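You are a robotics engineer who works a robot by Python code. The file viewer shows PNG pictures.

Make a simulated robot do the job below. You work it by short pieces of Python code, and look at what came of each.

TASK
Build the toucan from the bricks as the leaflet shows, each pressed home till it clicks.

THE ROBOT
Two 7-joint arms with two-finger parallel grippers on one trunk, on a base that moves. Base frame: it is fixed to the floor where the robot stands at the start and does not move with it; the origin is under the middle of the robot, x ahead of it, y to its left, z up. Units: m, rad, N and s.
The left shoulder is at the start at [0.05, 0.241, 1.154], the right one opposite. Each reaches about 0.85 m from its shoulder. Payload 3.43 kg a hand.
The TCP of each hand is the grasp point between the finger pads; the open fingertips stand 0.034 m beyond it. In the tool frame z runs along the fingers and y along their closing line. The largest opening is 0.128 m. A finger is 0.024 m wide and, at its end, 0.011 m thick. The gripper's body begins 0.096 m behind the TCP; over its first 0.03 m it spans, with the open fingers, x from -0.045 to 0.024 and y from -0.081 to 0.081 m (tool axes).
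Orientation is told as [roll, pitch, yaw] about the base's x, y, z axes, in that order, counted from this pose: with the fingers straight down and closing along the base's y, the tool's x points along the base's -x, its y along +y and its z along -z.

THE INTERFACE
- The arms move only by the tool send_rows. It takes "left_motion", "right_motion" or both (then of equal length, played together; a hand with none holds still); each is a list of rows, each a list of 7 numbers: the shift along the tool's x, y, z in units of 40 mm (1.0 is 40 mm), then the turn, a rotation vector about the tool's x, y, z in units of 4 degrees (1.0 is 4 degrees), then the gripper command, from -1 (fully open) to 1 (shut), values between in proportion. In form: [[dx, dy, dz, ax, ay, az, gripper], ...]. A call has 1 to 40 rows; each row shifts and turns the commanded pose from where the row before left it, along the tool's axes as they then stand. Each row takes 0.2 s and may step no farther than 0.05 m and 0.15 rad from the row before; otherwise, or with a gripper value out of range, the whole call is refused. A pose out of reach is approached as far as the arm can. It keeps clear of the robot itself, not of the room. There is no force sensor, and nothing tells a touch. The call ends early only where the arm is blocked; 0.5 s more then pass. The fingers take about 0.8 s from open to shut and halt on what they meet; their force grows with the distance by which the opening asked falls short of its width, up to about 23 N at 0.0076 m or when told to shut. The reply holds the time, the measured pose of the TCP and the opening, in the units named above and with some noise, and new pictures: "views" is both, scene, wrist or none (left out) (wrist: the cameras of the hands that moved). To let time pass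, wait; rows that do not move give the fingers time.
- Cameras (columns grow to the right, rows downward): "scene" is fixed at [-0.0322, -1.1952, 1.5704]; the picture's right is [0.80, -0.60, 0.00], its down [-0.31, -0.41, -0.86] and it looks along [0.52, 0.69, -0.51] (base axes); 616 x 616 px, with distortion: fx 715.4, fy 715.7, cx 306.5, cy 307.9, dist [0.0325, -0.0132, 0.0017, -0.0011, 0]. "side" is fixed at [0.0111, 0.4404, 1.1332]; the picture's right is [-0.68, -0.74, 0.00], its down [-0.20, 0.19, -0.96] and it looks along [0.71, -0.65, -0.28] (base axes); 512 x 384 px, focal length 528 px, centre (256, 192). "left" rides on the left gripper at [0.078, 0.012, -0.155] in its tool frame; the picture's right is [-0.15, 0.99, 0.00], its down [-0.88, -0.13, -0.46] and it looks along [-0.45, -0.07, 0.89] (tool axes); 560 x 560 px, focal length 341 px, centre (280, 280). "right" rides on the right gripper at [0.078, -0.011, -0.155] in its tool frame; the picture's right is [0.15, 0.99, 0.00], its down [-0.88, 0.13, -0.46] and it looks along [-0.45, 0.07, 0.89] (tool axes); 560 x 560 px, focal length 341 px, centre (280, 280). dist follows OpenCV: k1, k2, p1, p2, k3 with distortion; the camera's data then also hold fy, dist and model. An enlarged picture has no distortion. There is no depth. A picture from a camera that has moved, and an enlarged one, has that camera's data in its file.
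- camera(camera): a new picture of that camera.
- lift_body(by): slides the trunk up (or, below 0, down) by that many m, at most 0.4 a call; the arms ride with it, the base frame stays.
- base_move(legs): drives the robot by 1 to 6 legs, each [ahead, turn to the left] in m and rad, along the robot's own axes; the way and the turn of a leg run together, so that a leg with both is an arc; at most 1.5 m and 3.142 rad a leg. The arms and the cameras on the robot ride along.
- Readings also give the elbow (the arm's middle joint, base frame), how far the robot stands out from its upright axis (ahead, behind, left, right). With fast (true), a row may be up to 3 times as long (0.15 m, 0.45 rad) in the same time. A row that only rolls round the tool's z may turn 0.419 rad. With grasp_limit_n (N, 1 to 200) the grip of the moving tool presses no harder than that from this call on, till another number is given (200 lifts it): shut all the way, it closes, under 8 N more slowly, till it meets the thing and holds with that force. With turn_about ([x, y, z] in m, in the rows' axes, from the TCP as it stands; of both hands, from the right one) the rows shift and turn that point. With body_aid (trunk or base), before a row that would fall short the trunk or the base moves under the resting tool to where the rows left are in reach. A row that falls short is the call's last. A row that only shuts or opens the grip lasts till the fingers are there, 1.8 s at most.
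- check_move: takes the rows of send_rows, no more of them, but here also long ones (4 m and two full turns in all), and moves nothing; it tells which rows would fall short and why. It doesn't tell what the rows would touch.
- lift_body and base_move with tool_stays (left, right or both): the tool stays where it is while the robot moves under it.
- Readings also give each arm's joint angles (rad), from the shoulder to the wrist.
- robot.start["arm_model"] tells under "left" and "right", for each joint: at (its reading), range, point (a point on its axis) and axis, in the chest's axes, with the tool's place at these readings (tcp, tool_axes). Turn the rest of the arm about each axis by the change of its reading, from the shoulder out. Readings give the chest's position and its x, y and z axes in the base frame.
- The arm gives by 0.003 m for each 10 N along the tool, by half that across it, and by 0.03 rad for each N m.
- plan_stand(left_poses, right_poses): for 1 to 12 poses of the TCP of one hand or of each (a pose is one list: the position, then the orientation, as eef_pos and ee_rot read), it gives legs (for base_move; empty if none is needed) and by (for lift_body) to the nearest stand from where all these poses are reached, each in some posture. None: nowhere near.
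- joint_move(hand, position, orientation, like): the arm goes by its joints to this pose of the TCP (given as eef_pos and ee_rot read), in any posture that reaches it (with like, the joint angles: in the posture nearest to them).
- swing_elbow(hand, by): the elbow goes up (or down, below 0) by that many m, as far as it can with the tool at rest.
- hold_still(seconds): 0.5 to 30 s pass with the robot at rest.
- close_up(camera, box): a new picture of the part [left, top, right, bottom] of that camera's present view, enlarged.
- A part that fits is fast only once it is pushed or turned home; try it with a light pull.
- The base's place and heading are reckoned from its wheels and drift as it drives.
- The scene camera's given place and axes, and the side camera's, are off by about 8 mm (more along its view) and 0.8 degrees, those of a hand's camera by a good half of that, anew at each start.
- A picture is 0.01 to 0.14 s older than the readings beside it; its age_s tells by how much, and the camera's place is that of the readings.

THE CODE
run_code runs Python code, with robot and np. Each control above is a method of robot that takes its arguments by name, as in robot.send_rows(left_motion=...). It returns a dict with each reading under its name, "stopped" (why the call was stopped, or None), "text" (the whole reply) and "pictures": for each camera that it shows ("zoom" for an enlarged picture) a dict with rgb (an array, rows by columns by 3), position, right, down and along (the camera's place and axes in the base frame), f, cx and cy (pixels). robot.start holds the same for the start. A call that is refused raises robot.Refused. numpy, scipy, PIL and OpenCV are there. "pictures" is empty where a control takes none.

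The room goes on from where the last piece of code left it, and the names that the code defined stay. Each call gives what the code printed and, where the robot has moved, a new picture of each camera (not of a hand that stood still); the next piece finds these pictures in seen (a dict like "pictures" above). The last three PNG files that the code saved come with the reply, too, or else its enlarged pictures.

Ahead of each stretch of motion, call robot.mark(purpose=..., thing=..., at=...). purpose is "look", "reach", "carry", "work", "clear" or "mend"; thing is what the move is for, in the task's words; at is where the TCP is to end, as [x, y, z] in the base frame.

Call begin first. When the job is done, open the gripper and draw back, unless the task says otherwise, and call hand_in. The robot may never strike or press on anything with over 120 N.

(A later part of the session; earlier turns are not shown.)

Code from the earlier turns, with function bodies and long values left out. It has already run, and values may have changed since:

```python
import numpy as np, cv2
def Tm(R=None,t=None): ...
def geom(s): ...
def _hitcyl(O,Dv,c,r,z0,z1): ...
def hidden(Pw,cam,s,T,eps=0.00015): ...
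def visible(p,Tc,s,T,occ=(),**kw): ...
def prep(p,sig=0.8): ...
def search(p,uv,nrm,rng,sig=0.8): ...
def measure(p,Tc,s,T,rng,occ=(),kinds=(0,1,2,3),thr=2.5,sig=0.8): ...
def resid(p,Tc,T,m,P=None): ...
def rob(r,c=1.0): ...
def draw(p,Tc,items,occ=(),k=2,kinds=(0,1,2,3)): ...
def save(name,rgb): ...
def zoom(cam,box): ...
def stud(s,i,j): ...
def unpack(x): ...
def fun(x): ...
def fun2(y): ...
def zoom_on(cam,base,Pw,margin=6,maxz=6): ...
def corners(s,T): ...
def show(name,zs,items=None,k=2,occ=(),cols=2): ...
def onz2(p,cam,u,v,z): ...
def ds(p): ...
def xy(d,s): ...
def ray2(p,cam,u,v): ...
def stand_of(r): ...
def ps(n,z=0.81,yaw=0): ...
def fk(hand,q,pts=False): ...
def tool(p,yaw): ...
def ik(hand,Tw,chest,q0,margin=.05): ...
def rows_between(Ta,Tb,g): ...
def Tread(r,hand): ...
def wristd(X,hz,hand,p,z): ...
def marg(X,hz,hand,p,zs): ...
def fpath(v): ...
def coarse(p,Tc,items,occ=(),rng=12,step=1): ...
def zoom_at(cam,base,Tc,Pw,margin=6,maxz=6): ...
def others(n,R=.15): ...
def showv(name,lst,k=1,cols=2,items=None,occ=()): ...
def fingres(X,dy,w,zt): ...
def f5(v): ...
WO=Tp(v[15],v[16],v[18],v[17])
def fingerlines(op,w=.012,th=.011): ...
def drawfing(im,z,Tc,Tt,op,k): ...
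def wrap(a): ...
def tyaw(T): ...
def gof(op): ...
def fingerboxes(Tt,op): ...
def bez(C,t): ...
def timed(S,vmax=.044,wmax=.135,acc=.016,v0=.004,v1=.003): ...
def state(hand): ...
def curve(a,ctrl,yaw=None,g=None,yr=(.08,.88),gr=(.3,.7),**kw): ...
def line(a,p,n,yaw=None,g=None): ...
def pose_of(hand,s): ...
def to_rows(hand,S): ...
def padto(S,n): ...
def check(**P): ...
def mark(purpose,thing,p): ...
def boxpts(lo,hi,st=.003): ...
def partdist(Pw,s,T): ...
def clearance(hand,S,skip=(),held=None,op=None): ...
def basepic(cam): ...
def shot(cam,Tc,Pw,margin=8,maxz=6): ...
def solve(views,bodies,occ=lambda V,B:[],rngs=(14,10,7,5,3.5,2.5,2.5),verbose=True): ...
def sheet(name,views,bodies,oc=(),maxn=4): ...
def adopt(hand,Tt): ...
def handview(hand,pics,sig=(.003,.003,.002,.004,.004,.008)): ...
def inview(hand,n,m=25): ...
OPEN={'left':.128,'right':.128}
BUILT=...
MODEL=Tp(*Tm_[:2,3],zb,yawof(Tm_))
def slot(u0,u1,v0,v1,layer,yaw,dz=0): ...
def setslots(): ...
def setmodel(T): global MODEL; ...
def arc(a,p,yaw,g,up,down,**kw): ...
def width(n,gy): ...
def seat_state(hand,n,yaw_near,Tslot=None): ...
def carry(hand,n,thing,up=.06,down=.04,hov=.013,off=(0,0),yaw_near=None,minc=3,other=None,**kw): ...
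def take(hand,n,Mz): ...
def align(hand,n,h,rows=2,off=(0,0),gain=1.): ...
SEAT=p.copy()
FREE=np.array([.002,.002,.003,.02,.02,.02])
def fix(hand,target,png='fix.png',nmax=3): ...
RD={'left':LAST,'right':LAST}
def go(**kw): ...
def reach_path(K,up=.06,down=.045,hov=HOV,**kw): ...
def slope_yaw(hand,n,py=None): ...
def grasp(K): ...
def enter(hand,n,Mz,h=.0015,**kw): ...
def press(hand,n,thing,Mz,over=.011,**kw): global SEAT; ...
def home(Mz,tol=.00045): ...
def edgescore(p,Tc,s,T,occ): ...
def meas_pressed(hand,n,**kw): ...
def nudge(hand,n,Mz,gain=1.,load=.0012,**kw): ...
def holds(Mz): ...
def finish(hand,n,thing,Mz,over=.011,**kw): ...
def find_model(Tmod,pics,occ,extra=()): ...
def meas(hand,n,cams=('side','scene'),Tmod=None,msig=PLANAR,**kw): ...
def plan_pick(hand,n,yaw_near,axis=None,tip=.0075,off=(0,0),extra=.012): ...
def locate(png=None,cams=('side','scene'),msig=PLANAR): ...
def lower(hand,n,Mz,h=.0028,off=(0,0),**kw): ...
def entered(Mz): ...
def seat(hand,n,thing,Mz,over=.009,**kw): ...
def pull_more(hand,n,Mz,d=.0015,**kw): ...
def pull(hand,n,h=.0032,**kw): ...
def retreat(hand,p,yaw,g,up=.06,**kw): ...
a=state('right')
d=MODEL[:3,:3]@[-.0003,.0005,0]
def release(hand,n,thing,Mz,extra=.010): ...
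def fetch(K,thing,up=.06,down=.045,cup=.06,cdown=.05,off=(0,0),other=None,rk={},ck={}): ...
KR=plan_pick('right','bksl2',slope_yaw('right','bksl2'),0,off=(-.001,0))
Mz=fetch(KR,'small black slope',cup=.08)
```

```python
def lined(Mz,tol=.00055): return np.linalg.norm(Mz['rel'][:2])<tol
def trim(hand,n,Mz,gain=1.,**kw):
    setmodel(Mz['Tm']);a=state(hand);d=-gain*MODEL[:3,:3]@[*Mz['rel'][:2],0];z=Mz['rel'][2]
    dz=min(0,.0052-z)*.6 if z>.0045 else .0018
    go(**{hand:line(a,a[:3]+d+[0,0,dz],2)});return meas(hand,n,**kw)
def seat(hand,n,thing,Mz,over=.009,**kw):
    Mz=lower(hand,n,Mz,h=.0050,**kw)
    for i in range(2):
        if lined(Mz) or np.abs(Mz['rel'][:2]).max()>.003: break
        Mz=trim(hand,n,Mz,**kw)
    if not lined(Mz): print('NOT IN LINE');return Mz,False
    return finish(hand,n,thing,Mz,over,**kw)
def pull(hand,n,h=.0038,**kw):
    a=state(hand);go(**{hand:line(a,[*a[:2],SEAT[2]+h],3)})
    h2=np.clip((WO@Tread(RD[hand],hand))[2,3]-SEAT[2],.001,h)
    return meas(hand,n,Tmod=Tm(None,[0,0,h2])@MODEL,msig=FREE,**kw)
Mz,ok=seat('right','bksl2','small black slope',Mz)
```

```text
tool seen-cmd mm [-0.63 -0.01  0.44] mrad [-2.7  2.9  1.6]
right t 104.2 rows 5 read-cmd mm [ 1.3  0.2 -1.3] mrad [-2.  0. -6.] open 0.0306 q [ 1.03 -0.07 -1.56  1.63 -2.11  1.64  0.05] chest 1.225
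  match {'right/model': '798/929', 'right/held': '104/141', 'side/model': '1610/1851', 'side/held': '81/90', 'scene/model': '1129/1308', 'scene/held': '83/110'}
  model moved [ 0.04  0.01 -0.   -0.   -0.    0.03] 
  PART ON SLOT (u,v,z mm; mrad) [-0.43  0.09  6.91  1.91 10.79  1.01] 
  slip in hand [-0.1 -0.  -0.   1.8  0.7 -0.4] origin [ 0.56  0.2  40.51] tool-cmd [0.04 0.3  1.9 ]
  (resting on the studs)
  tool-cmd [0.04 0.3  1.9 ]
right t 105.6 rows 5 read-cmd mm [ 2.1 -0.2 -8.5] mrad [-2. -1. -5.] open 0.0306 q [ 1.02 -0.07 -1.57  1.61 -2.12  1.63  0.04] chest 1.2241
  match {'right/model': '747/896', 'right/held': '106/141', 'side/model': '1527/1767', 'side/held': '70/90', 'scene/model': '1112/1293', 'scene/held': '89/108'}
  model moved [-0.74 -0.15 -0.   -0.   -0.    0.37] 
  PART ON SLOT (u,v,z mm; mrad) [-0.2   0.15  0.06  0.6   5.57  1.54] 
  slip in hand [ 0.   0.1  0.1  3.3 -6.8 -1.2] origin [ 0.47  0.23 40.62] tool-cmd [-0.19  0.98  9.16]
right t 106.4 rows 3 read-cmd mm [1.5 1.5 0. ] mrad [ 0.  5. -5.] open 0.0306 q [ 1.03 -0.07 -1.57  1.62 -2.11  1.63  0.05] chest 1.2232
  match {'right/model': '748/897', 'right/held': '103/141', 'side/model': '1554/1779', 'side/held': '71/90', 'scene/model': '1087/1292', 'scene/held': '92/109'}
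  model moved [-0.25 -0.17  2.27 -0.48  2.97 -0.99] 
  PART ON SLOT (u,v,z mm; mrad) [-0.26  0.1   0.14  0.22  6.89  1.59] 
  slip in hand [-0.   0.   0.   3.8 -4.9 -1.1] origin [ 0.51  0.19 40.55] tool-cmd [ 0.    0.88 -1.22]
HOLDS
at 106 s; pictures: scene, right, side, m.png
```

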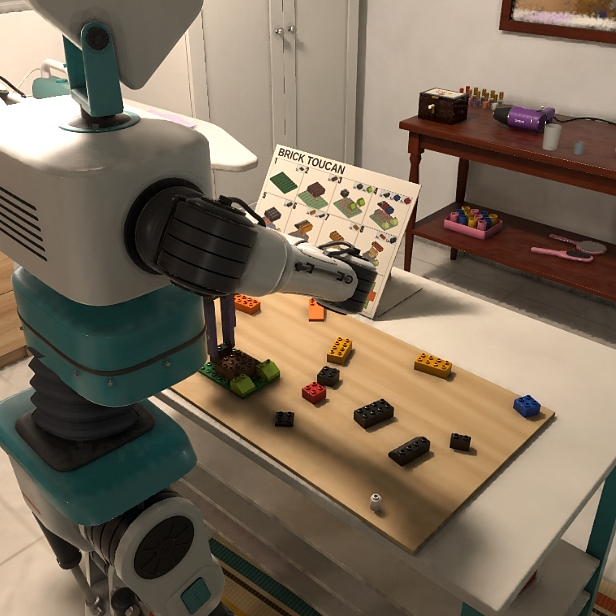

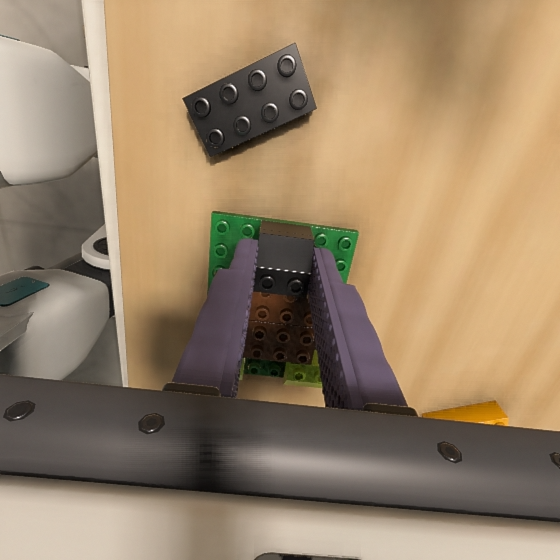

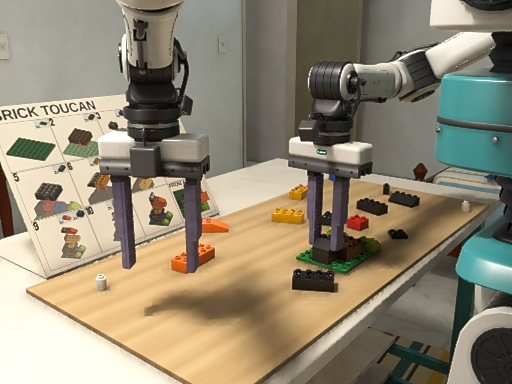

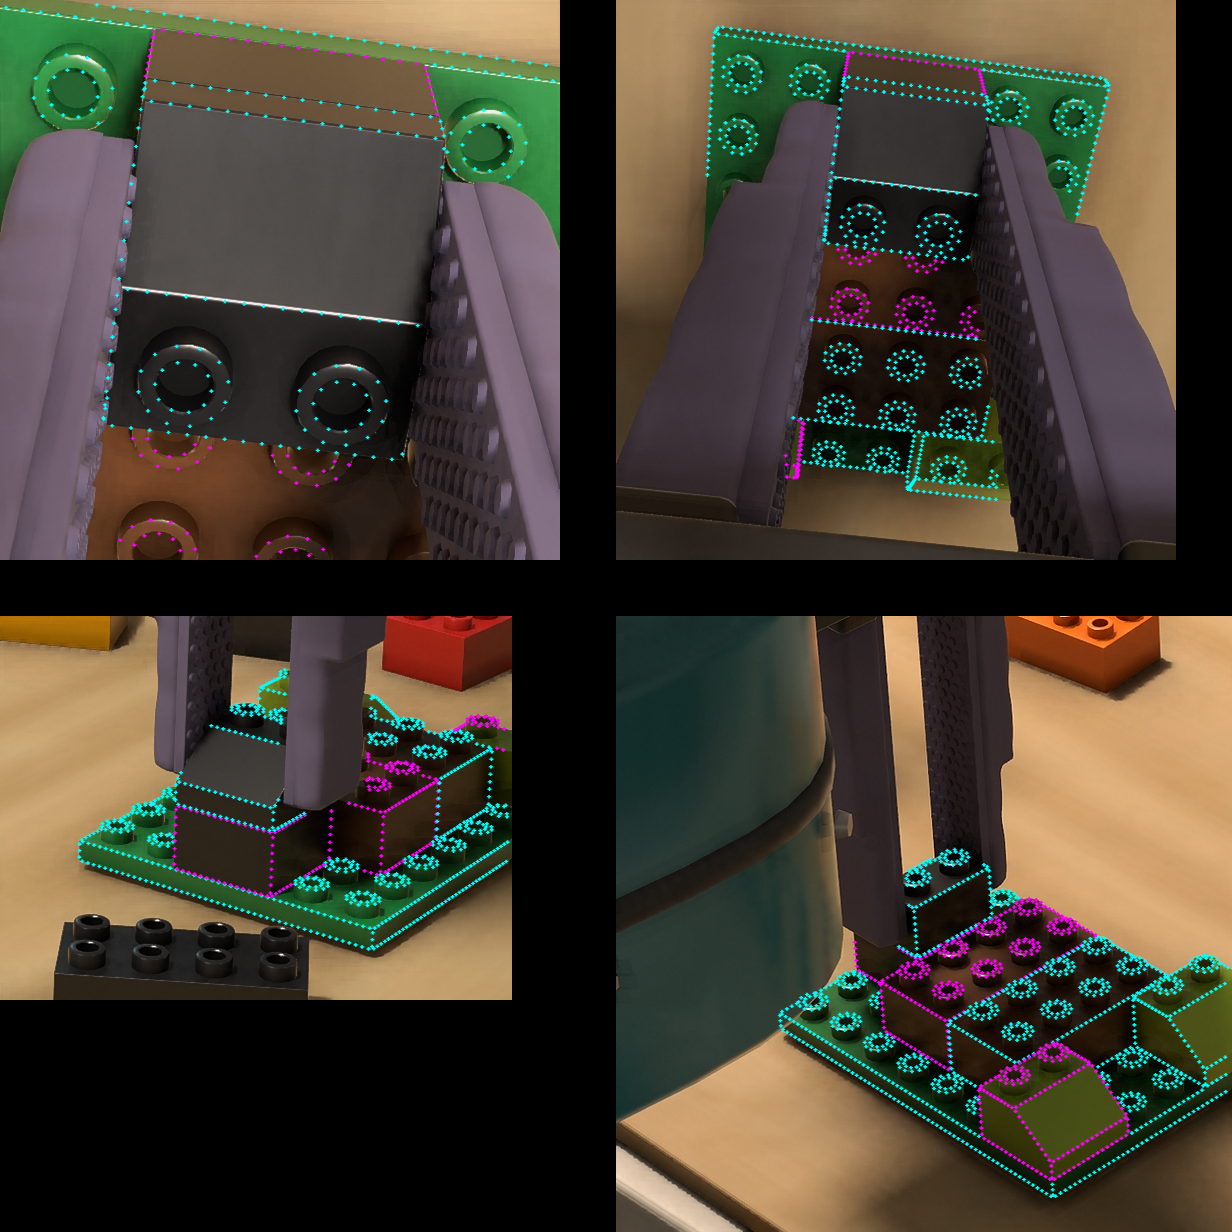

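```python
release('right','bksl2','small black slope',Mz)
for ex in(.012,.008):
    KR=plan_pick('right','red',-85,extra=ex);S=reach_path(KR,up=.05,down=.05)
KR=plan_pick('right','red',4);S=reach_path(KR,up=.05,down=.05)
```

```text
located: moved [-0.19  0.08  0.   -0.    0.   -0.54] at [ 0.502  -0.3189] [[908, 1056], [1282, 1467]]
right red 9 turn -4 path {'brown1': (5.5, 0), 'bk22a': (7.8, 0), 'bksl2': (5.1, 0), 'bk22b': (11.5, 9), 'red': (11.7, 9)}
   at grasp {'bk22b': (4.4, 0), 'red': (6.3, 0)}
right red 9 turn -4 path {'brown1': (5.5, 0), 'bk22a': (7.8, 0), 'bksl2': (5.1, 0), 'red': (10.1, 9), 'bk22b': (12.6, 9)}
   at grasp {'bk22b': (6.3, 0), 'red': (4.3, 0)}
right red 16 turn 86 path {'brown1': (5.5, 0), 'bk22a': (7.8, 0), 'bksl2': (5.1, 0), 'red': (11.7, 16)}
   at grasp {'red': (6.3, 0)}
at 108 s; pictures: scene, right, side, 528_zoom.png, 529_zoom.png
```

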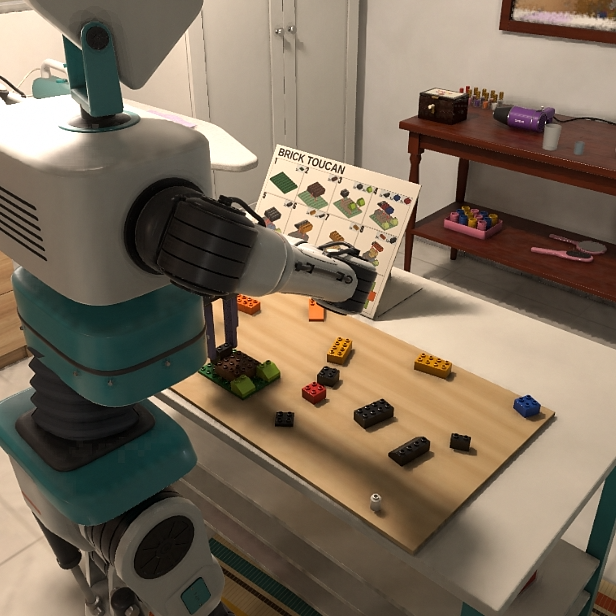

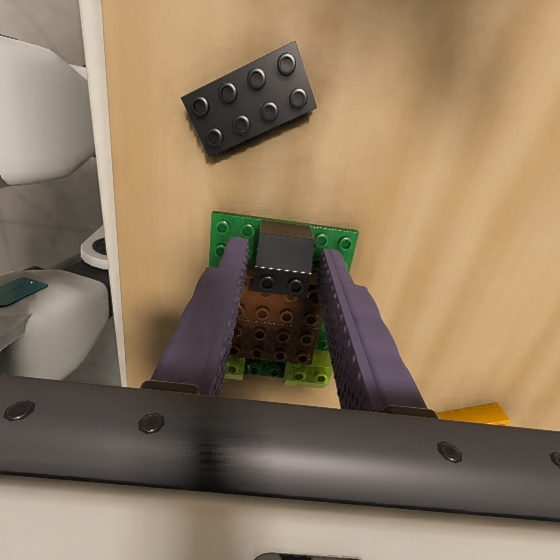

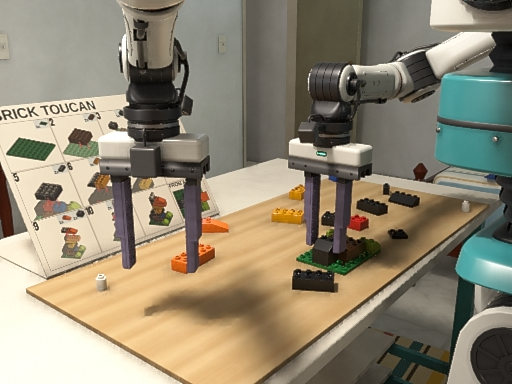

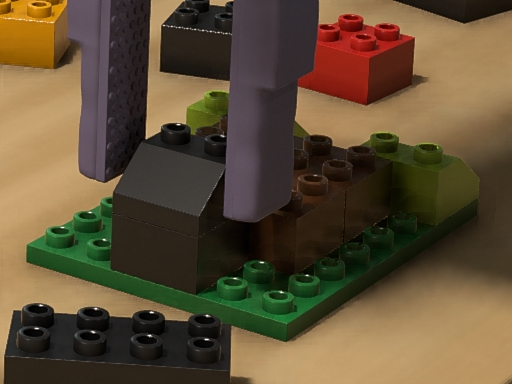

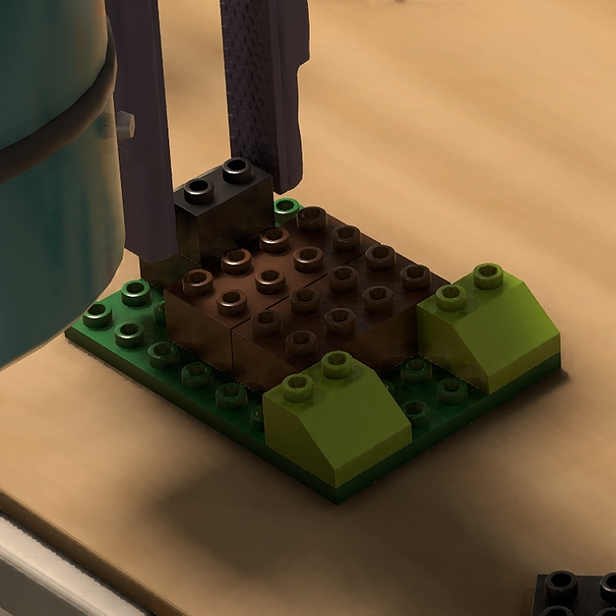

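```python
KR=plan_pick('right','red',-85,extra=.010)
Mz=fetch(KR,'red brick',up=.04,down=.05,cup=.075,cdown=.04,off=(.005,0))
if np.abs(Mz['rel'][:2]-[.005,0]).max()<.004 and Mz['rel'][2]>.009: Mz,ok=seat('right','red','red brick',Mz)
```

```text
right red 9 turn -4 path {'brown1': (5.5, 0), 'bk22a': (7.8, 0), 'bksl2': (4.5, 1), 'red': (10.9, 9), 'bk22b': (12.0, 9)}
   at grasp {'bk22b': (5.3, 0), 'red': (5.3, 0)}
right t 109.9 rows 9 read-cmd mm [2.1 2.8 0. ] mrad [ 3. -2. -7.] open 0.0417 q [ 1.03  0.55 -1.48  1.94 -2.06  1.56 -0.17] chest 1.223
  match {'right/red': '151/188', 'right/bk22b': '66/198', 'right/bkpl': '92/194', 'right/bk24b': '68/102'}
  tool seen-cmd mm [ 0.93  1.6  -1.17] mrad [ 1.7 -2.2 -0.2]
right t 111.8 rows 1 read-cmd mm [0.9 0.8 1.1] mrad [ 3. -1. -5.] open 0.0305 q [ 1.    0.54 -1.51  1.91 -2.11  1.51 -0.18] chest 1.223
10 every row is in reach {'bk22b': (10.4, 0), 'bksl2': (5.6, 9), 'brown1': (8.8, 10), 'brown2': (8.8, 10), 'bk22a': (12.4, 10)} turn 4
right t 114.1 rows 10 read-cmd mm [0.6 2.  0.6] mrad [ 2.  1. -1.] open 0.0305 q [ 1.05  0.05 -1.55  1.75 -2.08  1.66  0.05] chest 1.223
  match {'right/model': '1010/1240', 'right/held': '133/177', 'side/model': '1884/2155', 'side/held': '72/118', 'scene/model': '1142/1289', 'scene/held': '94/120'}
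  model moved [ 0.05 -0.    0.   -0.   -0.   -0.16] 
  PART ON SLOT (u,v,z mm; mrad) [ 5.11  0.43 15.28 -5.14  6.21  0.67] 
  slip in hand [ 0.1  0.5 -1.2  7.3  2.3  0.3] origin [ 0.19  0.16 40.32] tool-cmd [ 0.26 -0.46  1.1 ]
  tool seen-cmd mm [-0.5   0.18 -1.1 ] mrad [-2.1  3.9 -0.8]
right t 115.5 rows 5 read-cmd mm [ 2.1 -0.1  0.3] mrad [ 1.  1. -1.] open 0.0305 q [ 1.04  0.03 -1.57  1.73 -2.1   1.63  0.05] chest 1.2231
  match {'right/model': '966/1124', 'right/held': '112/155', 'side/model': '1774/2025', 'side/held': '105/111', 'scene/model': '1065/1216', 'scene/held': '112/120'}
  model moved [-0.14 -0.02 -0.   -0.   -0.   -0.57] 
  PART ON SLOT (u,v,z mm; mrad) [-0.37 -0.92  4.23 -5.   -2.19 -0.08] 
  slip in hand [  0.    0.    0.3   3.3 -11.2   0.3] origin [-0.08  0.12 40.64] tool-cmd [-1.06  0.66 -0.46]
right t 116.2 rows 2 read-cmd mm [ 0.8 -1.2  1.2] mrad [ 2.  1. -1.] open 0.0305 q [ 1.04  0.03 -1.57  1.72 -2.1   1.64  0.05] chest 1.223
  match {'right/model': '941/1108', 'right/held': '108/149', 'side/model': '1771/2023', 'side/held': '103/111', 'scene/model': '1068/1215', 'scene/held': '111/120'}
  model moved [-0.02 -0.03 -0.   -0.   -0.   -0.18] 
  PART ON SLOT (u,v,z mm; mrad) [ 0.69 -0.34  4.31 -1.11 -1.48  0.37] 
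  slip in hand [  0.   -0.    0.3  -1.3 -10.9  -0.1] origin [-0.08  0.28 40.66] tool-cmd [-1.44 -0.08 -2.15]
right t 116.9 rows 2 read-cmd mm [ 1.3 -1.1  1.5] mrad [ 2.  1. -1.] open 0.0305 q [ 1.04  0.03 -1.57  1.73 -2.09  1.64  0.05] chest 1.223
  match {'right/model': '940/1114', 'right/held': '108/148', 'side/model': '1781/2029', 'side/held': '106/112', 'scene/model': '1065/1222', 'scene/held': '115/120'}
  model moved [-0.   -0.02 -0.   -0.   -0.   -0.1 ] 
  PART ON SLOT (u,v,z mm; mrad) [ 0.04 -0.03  6.3   0.62 -2.15  2.21] 
  slip in hand [  0.   -0.    0.3  -2.6 -11.2  -1.4] origin [-0.09  0.31 40.66] tool-cmd [-1.54 -0.11 -1.96]
  (resting on the studs)
  tool-cmd [-1.54 -0.11 -1.96]
right t 118.3 rows 6 read-cmd mm [ 1.6 -0.7 -9.2] mrad [-1. -2. -3.] open 0.0305 q [ 1.03  0.02 -1.58  1.71 -2.1   1.63  0.04] chest 1.2245
  match {'right/model': '915/1106', 'right/held': '102/142', 'side/model': '1766/2015', 'side/held': '76/82', 'scene/model': '1045/1194', 'scene/held': '105/118'}
  model moved [-0.75 -0.1  -0.   -0.   -0.    1.01] 
  PART ON SLOT (u,v,z mm; mrad) [ 0.    0.13 -0.01  1.81 -6.79  1.02] 
  slip in hand [ 0.1 -0.  -0.1  2.3 -4.4 -0.3] origin [-0.1   0.31 40.6 ] tool-cmd [-1.65  0.81  8.93]
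right t 119.2 rows 3 read-cmd mm [ 0.9 -0.5  0.7] mrad [ 1.  3. -2.] open 0.0305 q [ 1.02  0.03 -1.56  1.72 -2.11  1.64  0.04] chest 1.224
  match {'right/model': '855/1106', 'right/held': '95/136', 'side/model': '1776/2015', 'side/held': '72/82', 'scene/model': '1019/1194', 'scene/held': '103/118'}
  model moved [-0.43 -0.44  1.34 -4.26  2.84  0.01] 
  PART ON SLOT (u,v,z mm; mrad) [-0.13  0.13 -0.05  3.41 -9.01  0.95] 
  slip in hand [ 0.   0.  -0.1  2.6 -3.6 -1.1] origin [-0.11  0.34 40.59] tool-cmd [-1.66  1.   -2.53]
HOLDS
at 119 s; pictures: scene, right, side, fix.png, m.png
```

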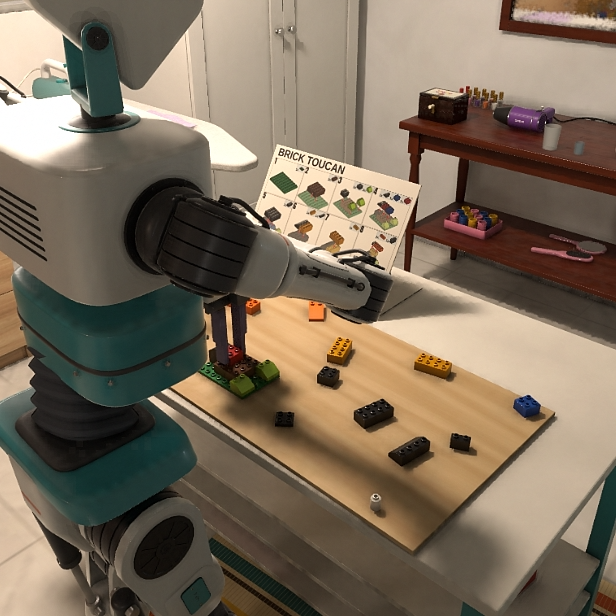

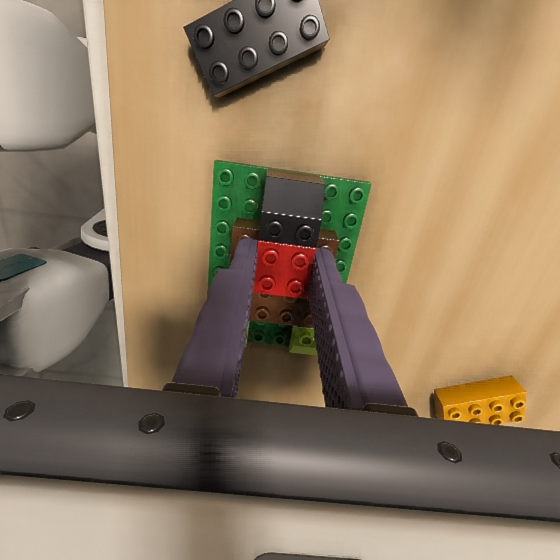

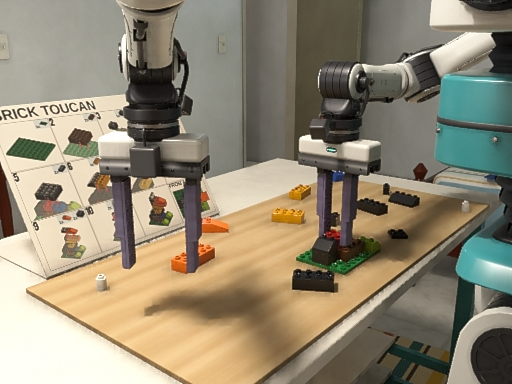

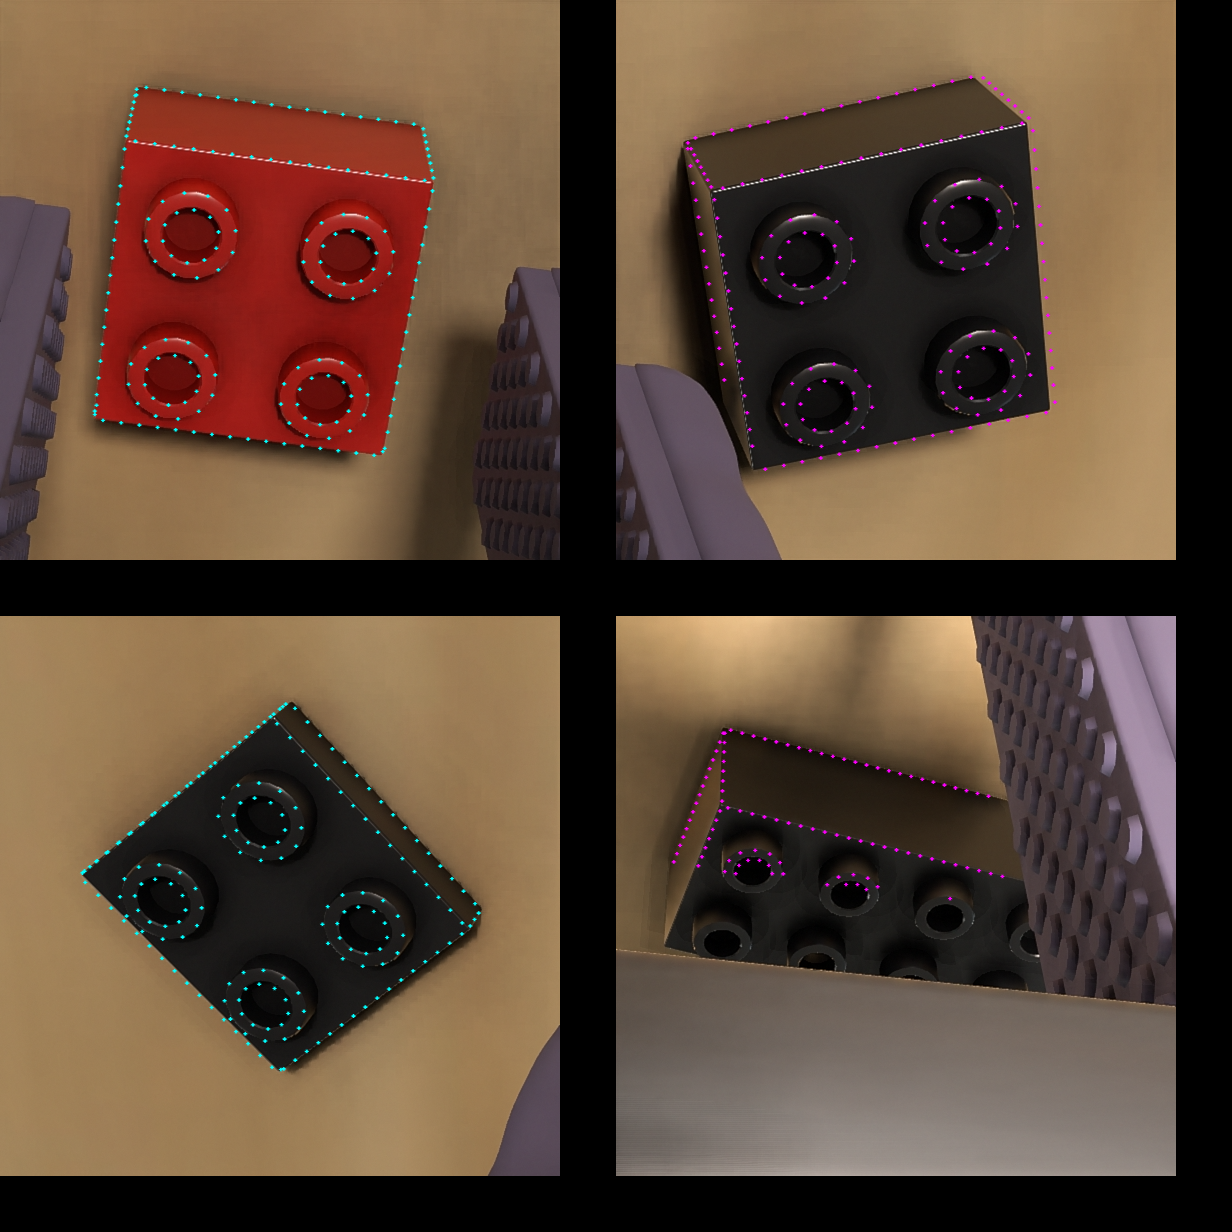

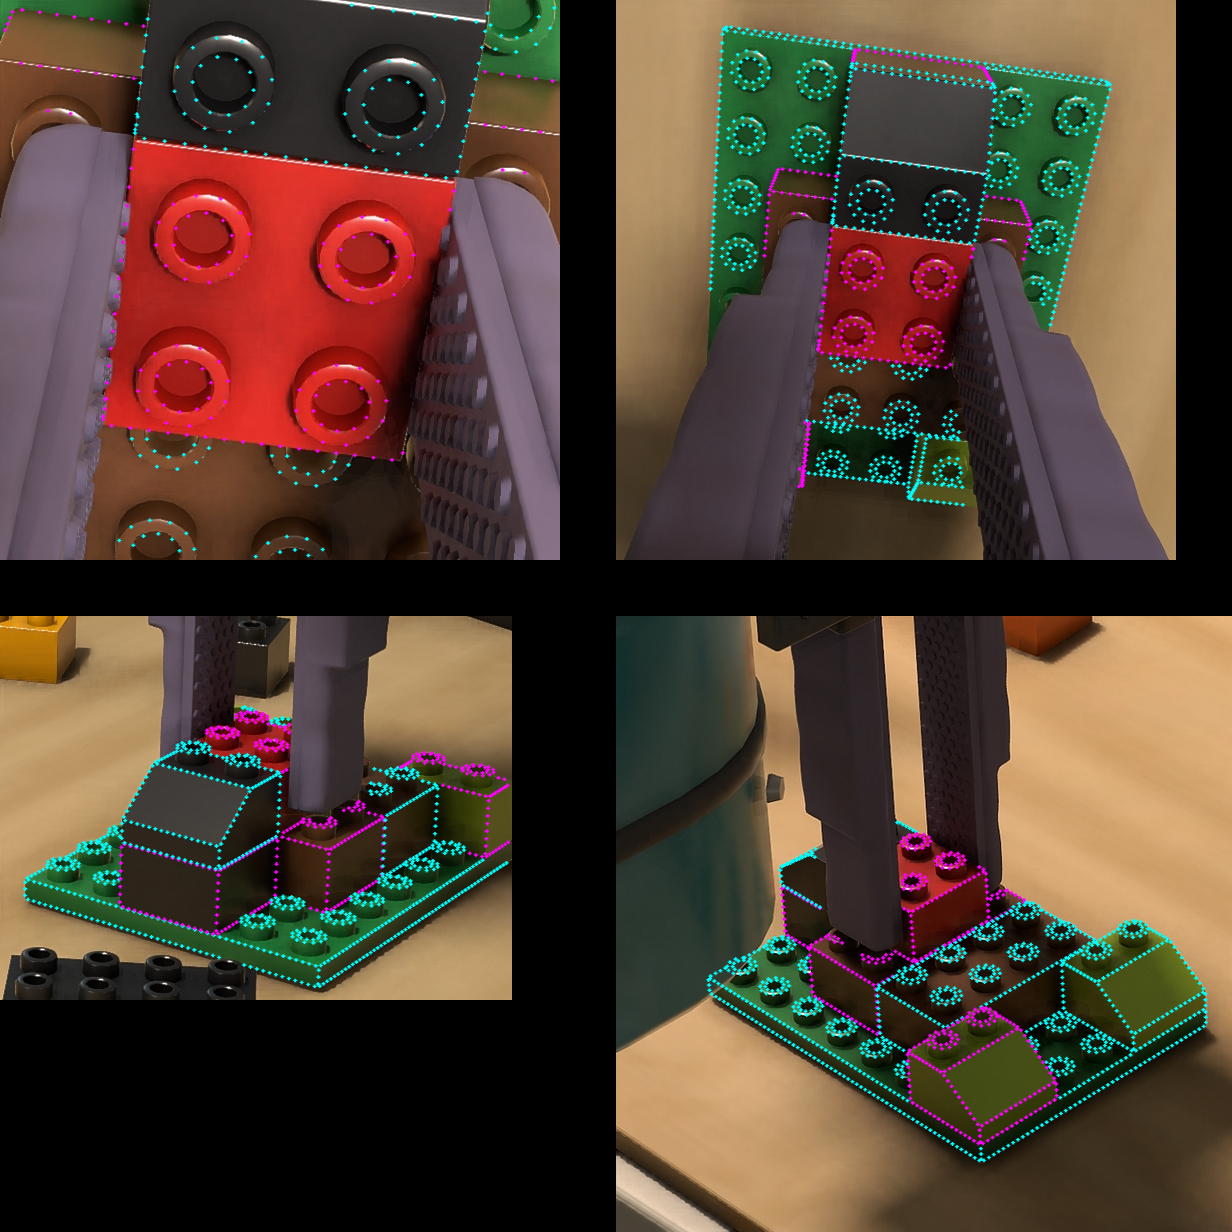

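```python
release('right','red','red brick',Mz)
KR=plan_pick('right','blue',-90,extra=.014,tip=.008)
s_=np.r_[KR['p'],KR['yaw'],KR['g']];print(check(right=np.array([np.r_[KR['p']+[0,0,.05],KR['yaw'],KR['g']],s_])))
Mz=fetch(KR,'blue brick',up=.05,down=.05,cup=.075,cdown=.045,off=(.005,0))
```

```text
located: moved [-0.24 -0.07 -0.   -0.   -0.    0.53] at [ 0.5018 -0.3178] [[983, 1126], [1154, 1306]]
every row is in reach
right blue 17 turn -23 path {'brown1': (1.4, 0), 'brown2': (6.0, 0), 'bk22a': (8.8, 0), 'red': (1.7, 1), 'bksl2': (6.5, 0), 'blue': (12.8, 17)}
   at grasp {'blue': (7.3, 0)}
right t 124.6 rows 17 read-cmd mm [ 1.2 -1.7  2.1] mrad [ 2. -1. -3.] open 0.0456 q [ 1.2   0.57 -1.3   0.69 -1.82  1.38 -1.13] chest 1.2242
  match {'right/blue': '132/191'}
  tool seen-cmd mm [ 1.16 -1.41  1.18] mrad [-0.   0.  -0.3]
right t 126.3 rows 1 read-cmd mm [2.  0.4 0.9] mrad [ 2. -3. -3.] open 0.0305 q [ 1.18  0.52 -1.3   0.59 -1.82  1.33 -1.18] chest 1.2242
17 every row is in reach {'red': (5.6, 16), 'brown2': (8.8, 17), 'lime1': (9.9, 17), 'lime2': (9.9, 17), 'brown1': (12.4, 17)} turn 23
right t 130.0 rows 17 read-cmd mm [-0.  -0.5 -0.5] mrad [ 6.  2. -1.] open 0.0305 q [ 1.05  0.15 -1.55  1.85 -2.08  1.65  0.05] chest 1.2242
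  match {'right/model': '1065/1267', 'right/held': '128/174', 'side/model': '2056/2302', 'side/held': '105/120', 'scene/model': '1101/1229', 'scene/held': '114/121'}
  model moved [-0.01 -0.01 -0.   -0.   -0.   -0.22] 
  PART ON SLOT (u,v,z mm; mrad) [ 5.72 -0.34 14.73 -1.85  5.18  9.55] 
  slip in hand [ 0.   0.4 -1.   2.5  0.  -9.3] origin [ 0.03  0.29 41.05] tool-cmd [-0.52 -1.04  0.78]
at 130 s; pictures: scene, right, side, fix.png, m.png
```

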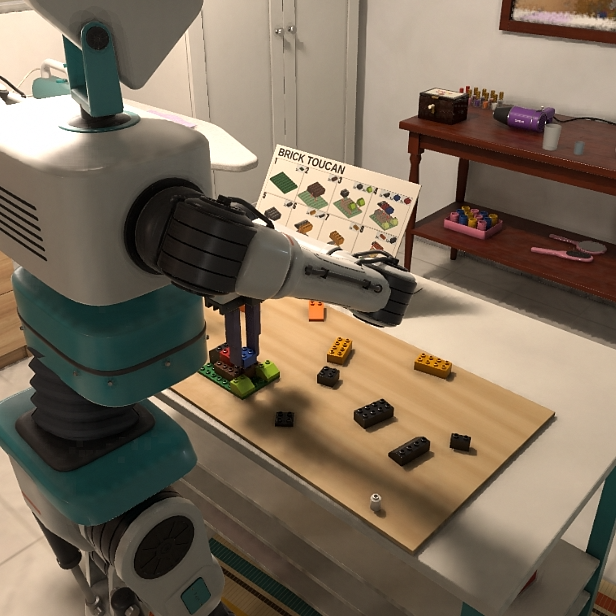

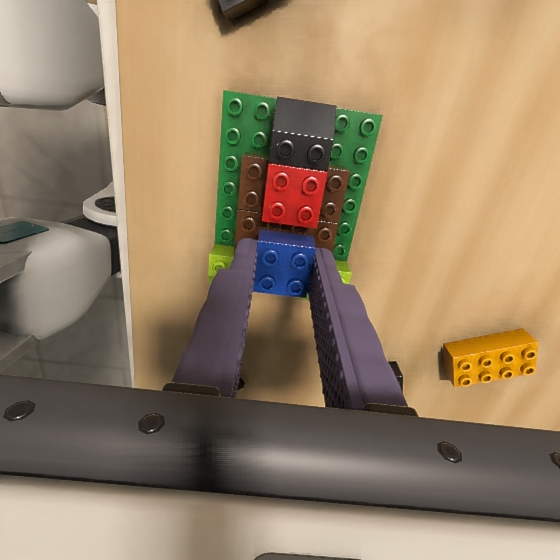

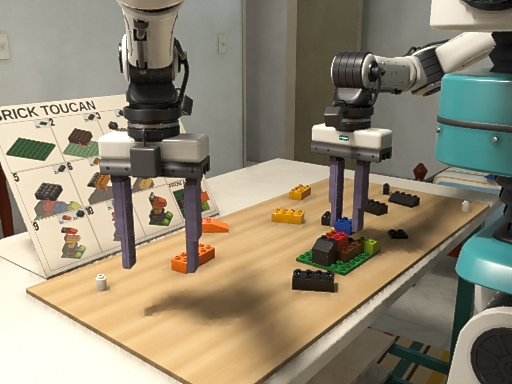

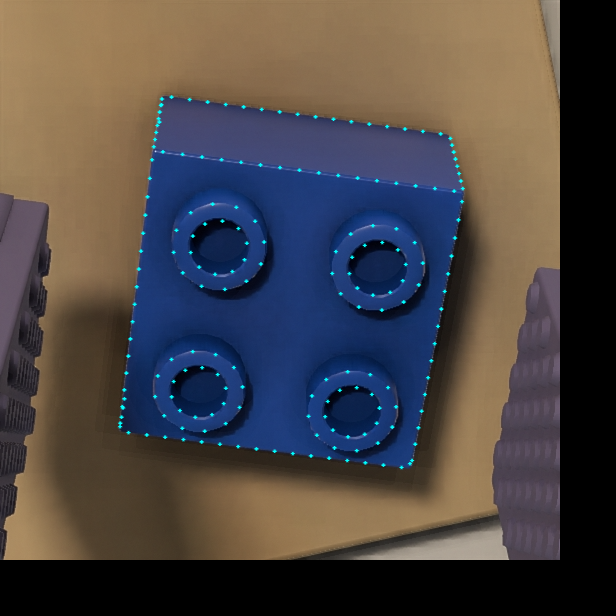

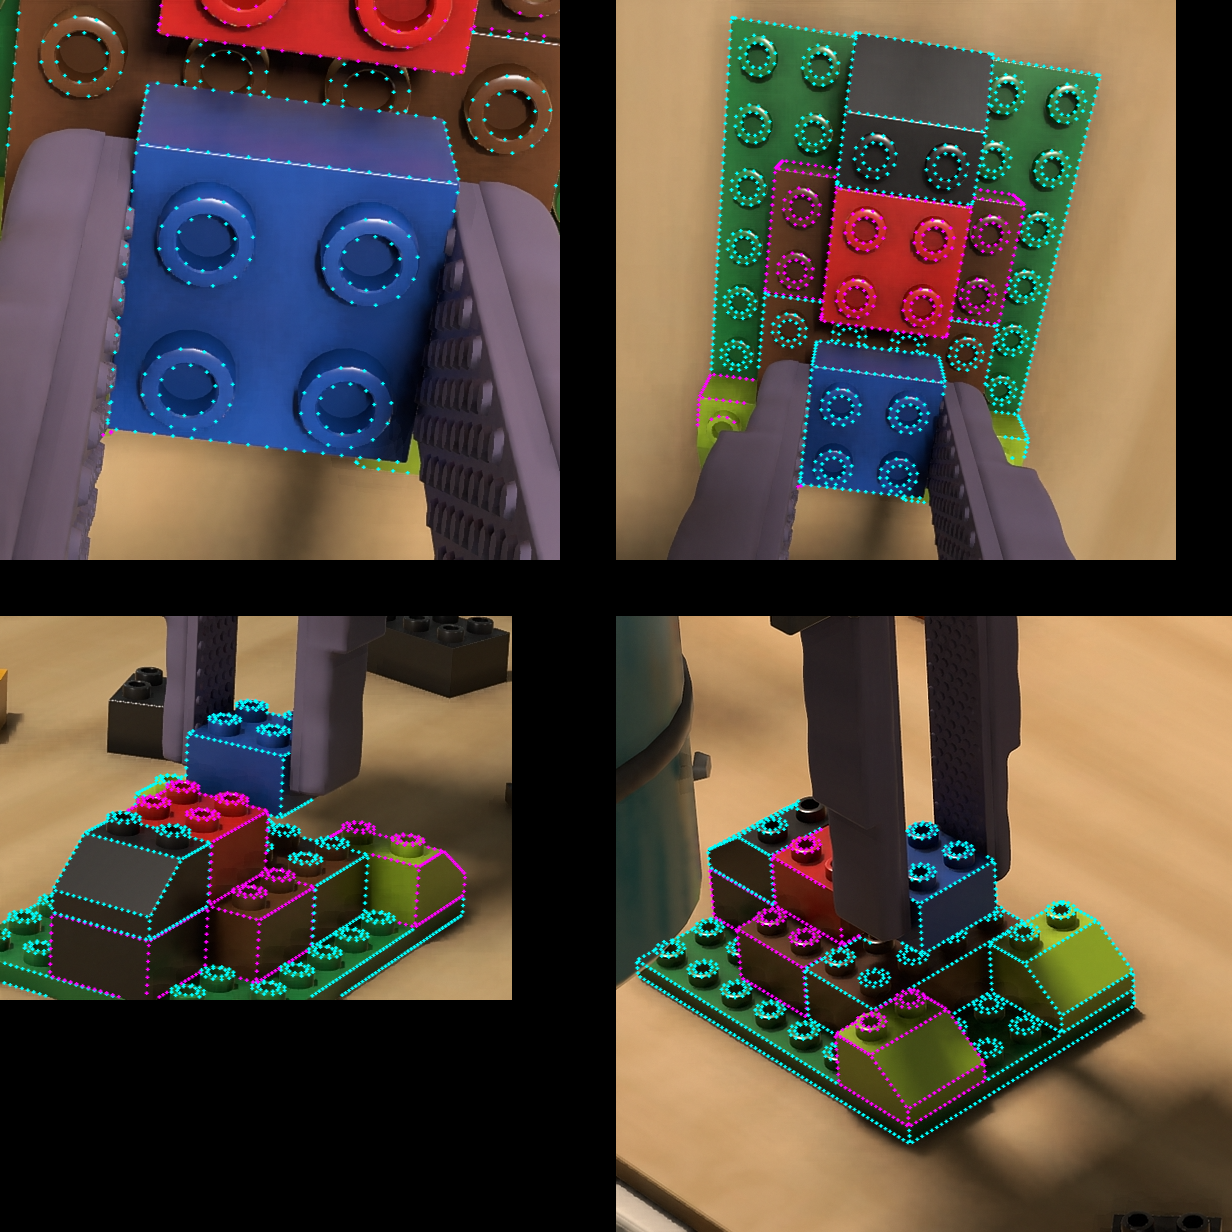

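```python
def curve(a,ctrl,yaw=None,g=None,yr=(.08,.88),gr=(.3,.7),pre=0.,post=0.,**kw):
    t=np.linspace(0,1,400);z=np.array([0,0,1.]);C=[np.array(c,float) for c in [a[:3]]+list(ctrl)];end=C[-1].copy()
    C[0]=C[0]+z*pre;C[-1]=C[-1]+z*post;Pp=bez(C,t)
    if pre: Pp=np.vstack([np.linspace(a[:3],C[0],30,endpoint=False),Pp])
    if post: Pp=np.vstack([Pp,np.linspace(C[-1],end,31)[1:]])
    l=np.r_[0,np.cumsum(np.linalg.norm(np.diff(Pp,axis=0),axis=1))];L=l[-1];l=l/L
    def ramp(r,e):
        r0=max(r[0],(pre+.004)/L) if pre else r[0];u=np.clip((l-r0)/(r[1]-r0),0,1);return (1-e)*u+e*u*u*(3-2*u)
    yaw=a[3] if yaw is None else yaw;g=a[4] if g is None else g
    return timed(np.c_[Pp,a[3]+(yaw-a[3])*ramp(yr,.5),a[4]+(g-a[4])*ramp(gr,0)],**kw)
def arc(a,p,yaw,g,up,down,pre=.016,post=.004,**kw):
    p=np.array(p);z=np.array([0,0,1.])
    return curve(a,[a[:3]+z*(pre+(up-pre)*.65),a[:3]+z*up,p+z*down,p+z*(post+(down-post)*.65),p],yaw=yaw,g=g,pre=pre,post=post,**kw)
def retreat(hand,p,yaw,g,up=.06,pre=.016,**kw):
    a=state(hand);p=np.array(p);S=curve(a,[a[:3]+[0,0,pre+(up-pre)*.65],a[:3]+[0,0,up],p],yaw=yaw,g=g,pre=pre,**{**dict(yr=(.25,.95),gr=(.3,.8)),**kw})
    print('retreat',len(S),clearance(hand,S));return S
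Mz,ok=seat('right','blue','blue brick',Mz)
```

```text
tool seen-cmd mm [-0.95 -0.67 -0.78] mrad [-0.6  5.1 -0. ]
right t 131.5 rows 5 read-cmd mm [ 0.3 -0.2  0.9] mrad [-1. -2. -2.] open 0.0305 q [ 1.02  0.13 -1.56  1.82 -2.11  1.65  0.05] chest 1.225
  match {'right/model': '1145/1399', 'right/held': '108/154', 'side/model': '2048/2304', 'side/held': '105/112', 'scene/model': '1053/1150', 'scene/held': '117/120'}
  model moved [-0.03  0.    0.   -0.   -0.    0.09] 
  PART ON SLOT (u,v,z mm; mrad) [ 0.88 -0.99  4.75  0.3  -5.25 -0.34] 
  slip in hand [  0.1  -0.    0.    2.6 -11.1   1. ] origin [-0.13  0.19 41.09] tool-cmd [-0.96 -0.67 -0.21]
right t 132.0 rows 2 read-cmd mm [ 0.9 -0.2  1.3] mrad [-1. -2. -2.] open 0.0305 q [ 1.02  0.13 -1.56  1.82 -2.11  1.65  0.05] chest 1.225
  match {'right/model': '1129/1392', 'right/held': '102/152', 'side/model': '2047/2303', 'side/held': '93/111', 'scene/model': '1031/1148', 'scene/held': '111/120'}
  model moved [ 0.07 -0.   -0.   -0.   -0.   -0.16] 
  PART ON SLOT (u,v,z mm; mrad) [ 0.57 -0.48  4.33  1.37 -1.95  0.37] 
  slip in hand [ 0.  -0.  -0.   2.  -8.3 -0.2] origin [-0.06  0.19 41.03] tool-cmd [-1.35 -1.47 -0.68]
right t 132.7 rows 2 read-cmd mm [ 1.5 -0.3  1.1] mrad [-1. -2. -2.] open 0.0305 q [ 1.03  0.12 -1.55  1.81 -2.11  1.65  0.04] chest 1.225
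  match {'right/model': '1121/1390', 'right/held': '105/147', 'side/model': '2055/2302', 'side/held': '88/106', 'scene/model': '1049/1164', 'scene/held': '116/121'}
  model moved [-0.53 -0.16  0.   -0.    0.   -0.87] 
  PART ON SLOT (u,v,z mm; mrad) [-0.25  1.14  5.13  4.85 -6.95  1.96] 
  slip in hand [  0.1  -0.    0.2  -1.6 -12.9  -0.2] origin [-0.24  0.36 41.28] tool-cmd [-0.7  -0.39 -1.44]
NOT IN LINE
at 133 s; pictures: scene, right, side, m.png
```

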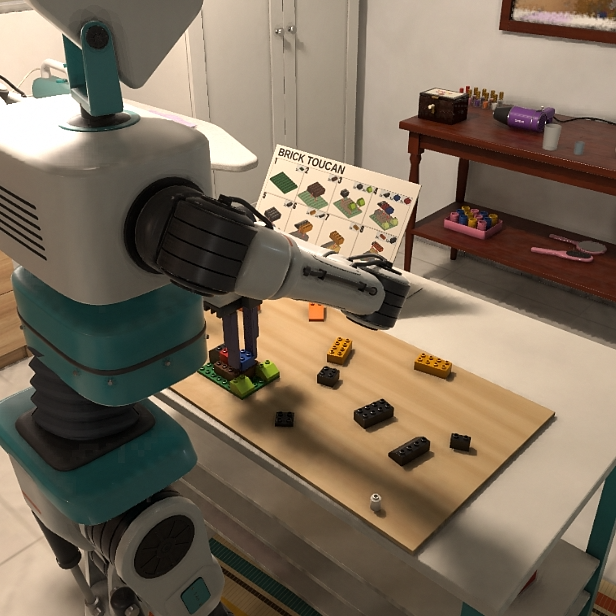

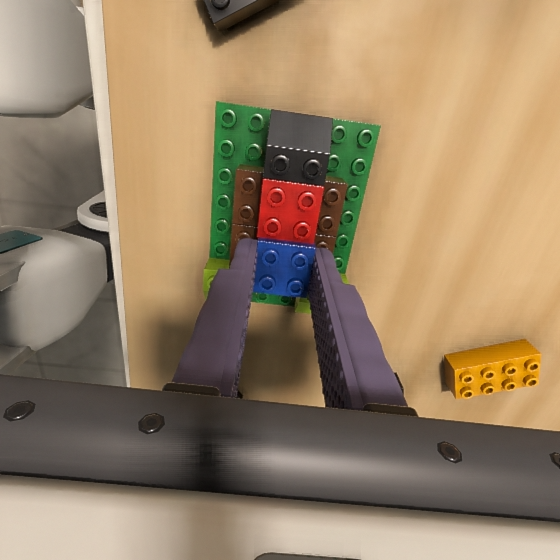

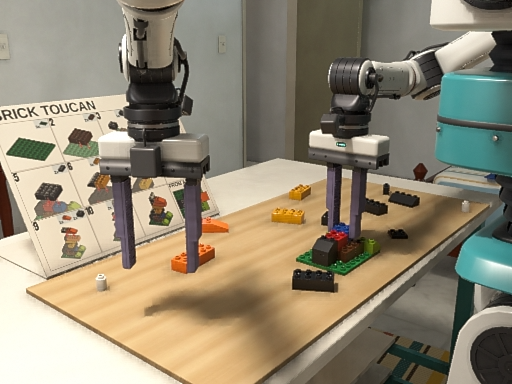

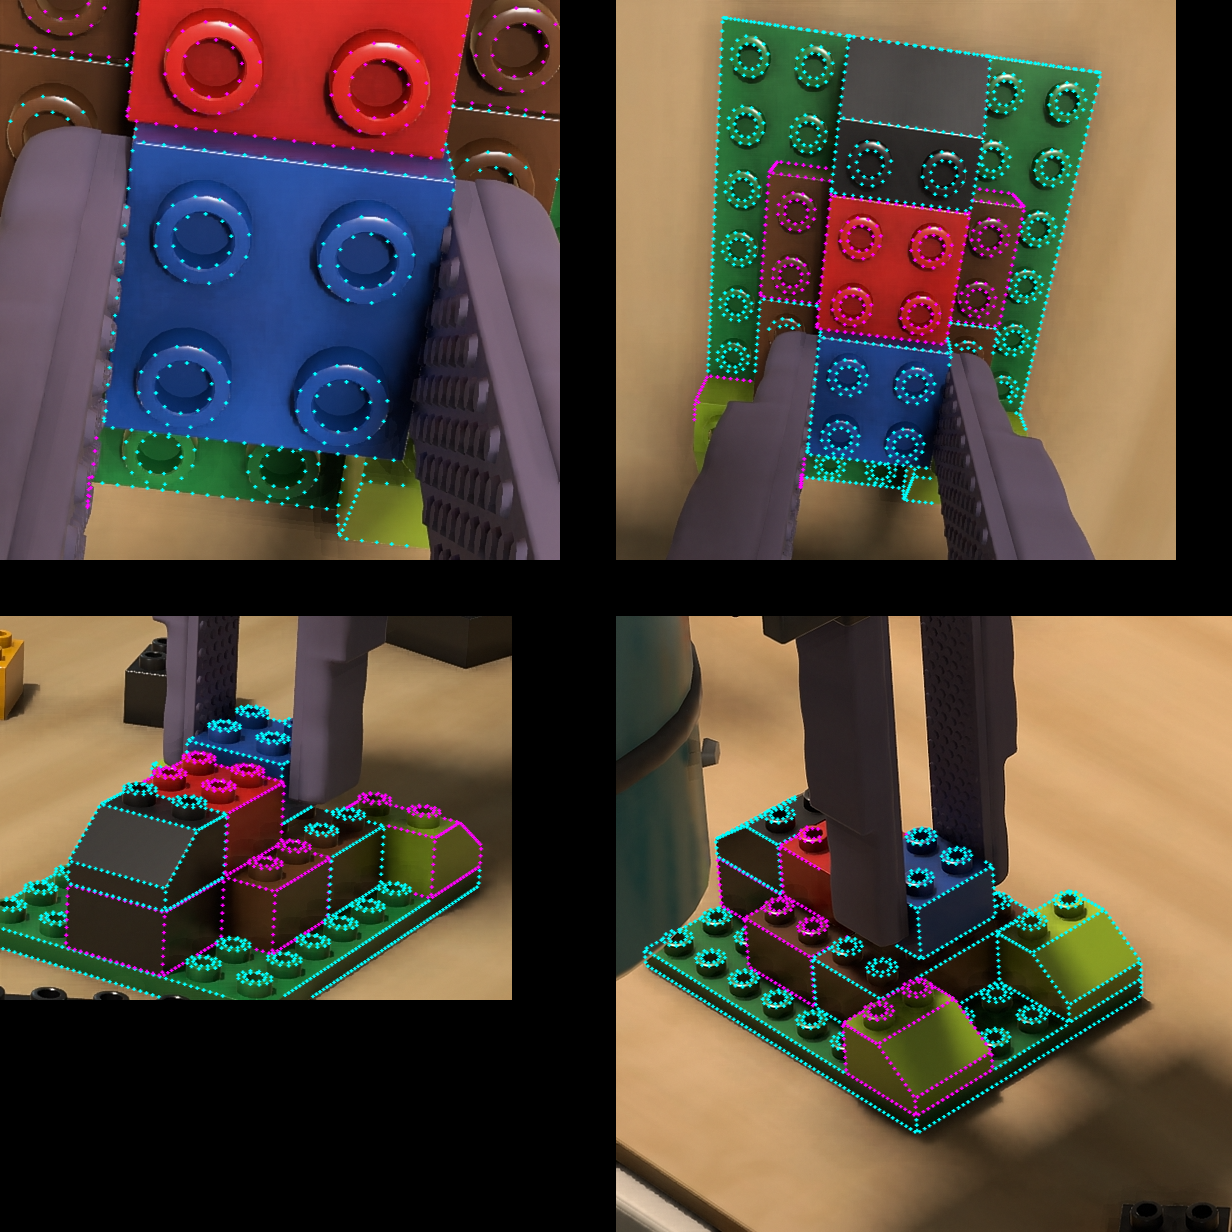

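```python
setmodel(Mz['Tm']);a=state('right');d=MODEL[:3,:3]@[0.0001,-.0005,0]
go(right=np.array([a+np.r_[d[:2],-.0015,0,0],a+np.r_[d[:2],-.003,0,0]]));Mz=meas('right','blue')
if lined(Mz): Mz,ok=finish('right','blue','blue brick',Mz,.009)
```

```text
right t 133.3 rows 2 read-cmd mm [ 1.4  1.4 -0.4] mrad [ 1. -0. -4.] open 0.0305 q [ 1.03  0.12 -1.56  1.81 -2.11  1.64  0.04] chest 1.2251
  match {'right/model': '1120/1378', 'right/held': '106/147', 'side/model': '2051/2301', 'side/held': '99/104', 'scene/model': '1050/1163', 'scene/held': '113/121'}
  model moved [-0.41  0.08 -0.   -0.   -0.    0.16] 
  PART ON SLOT (u,v,z mm; mrad) [-0.21  1.35  4.16  4.35 -4.53  1.47] 
  slip in hand [  0.1  -0.    0.1  -1.3 -11.1   0.5] origin [-0.17  0.37 41.19] tool-cmd [0.01 0.11 0.5 ]
at 133 s; pictures: scene, side, m.png
```

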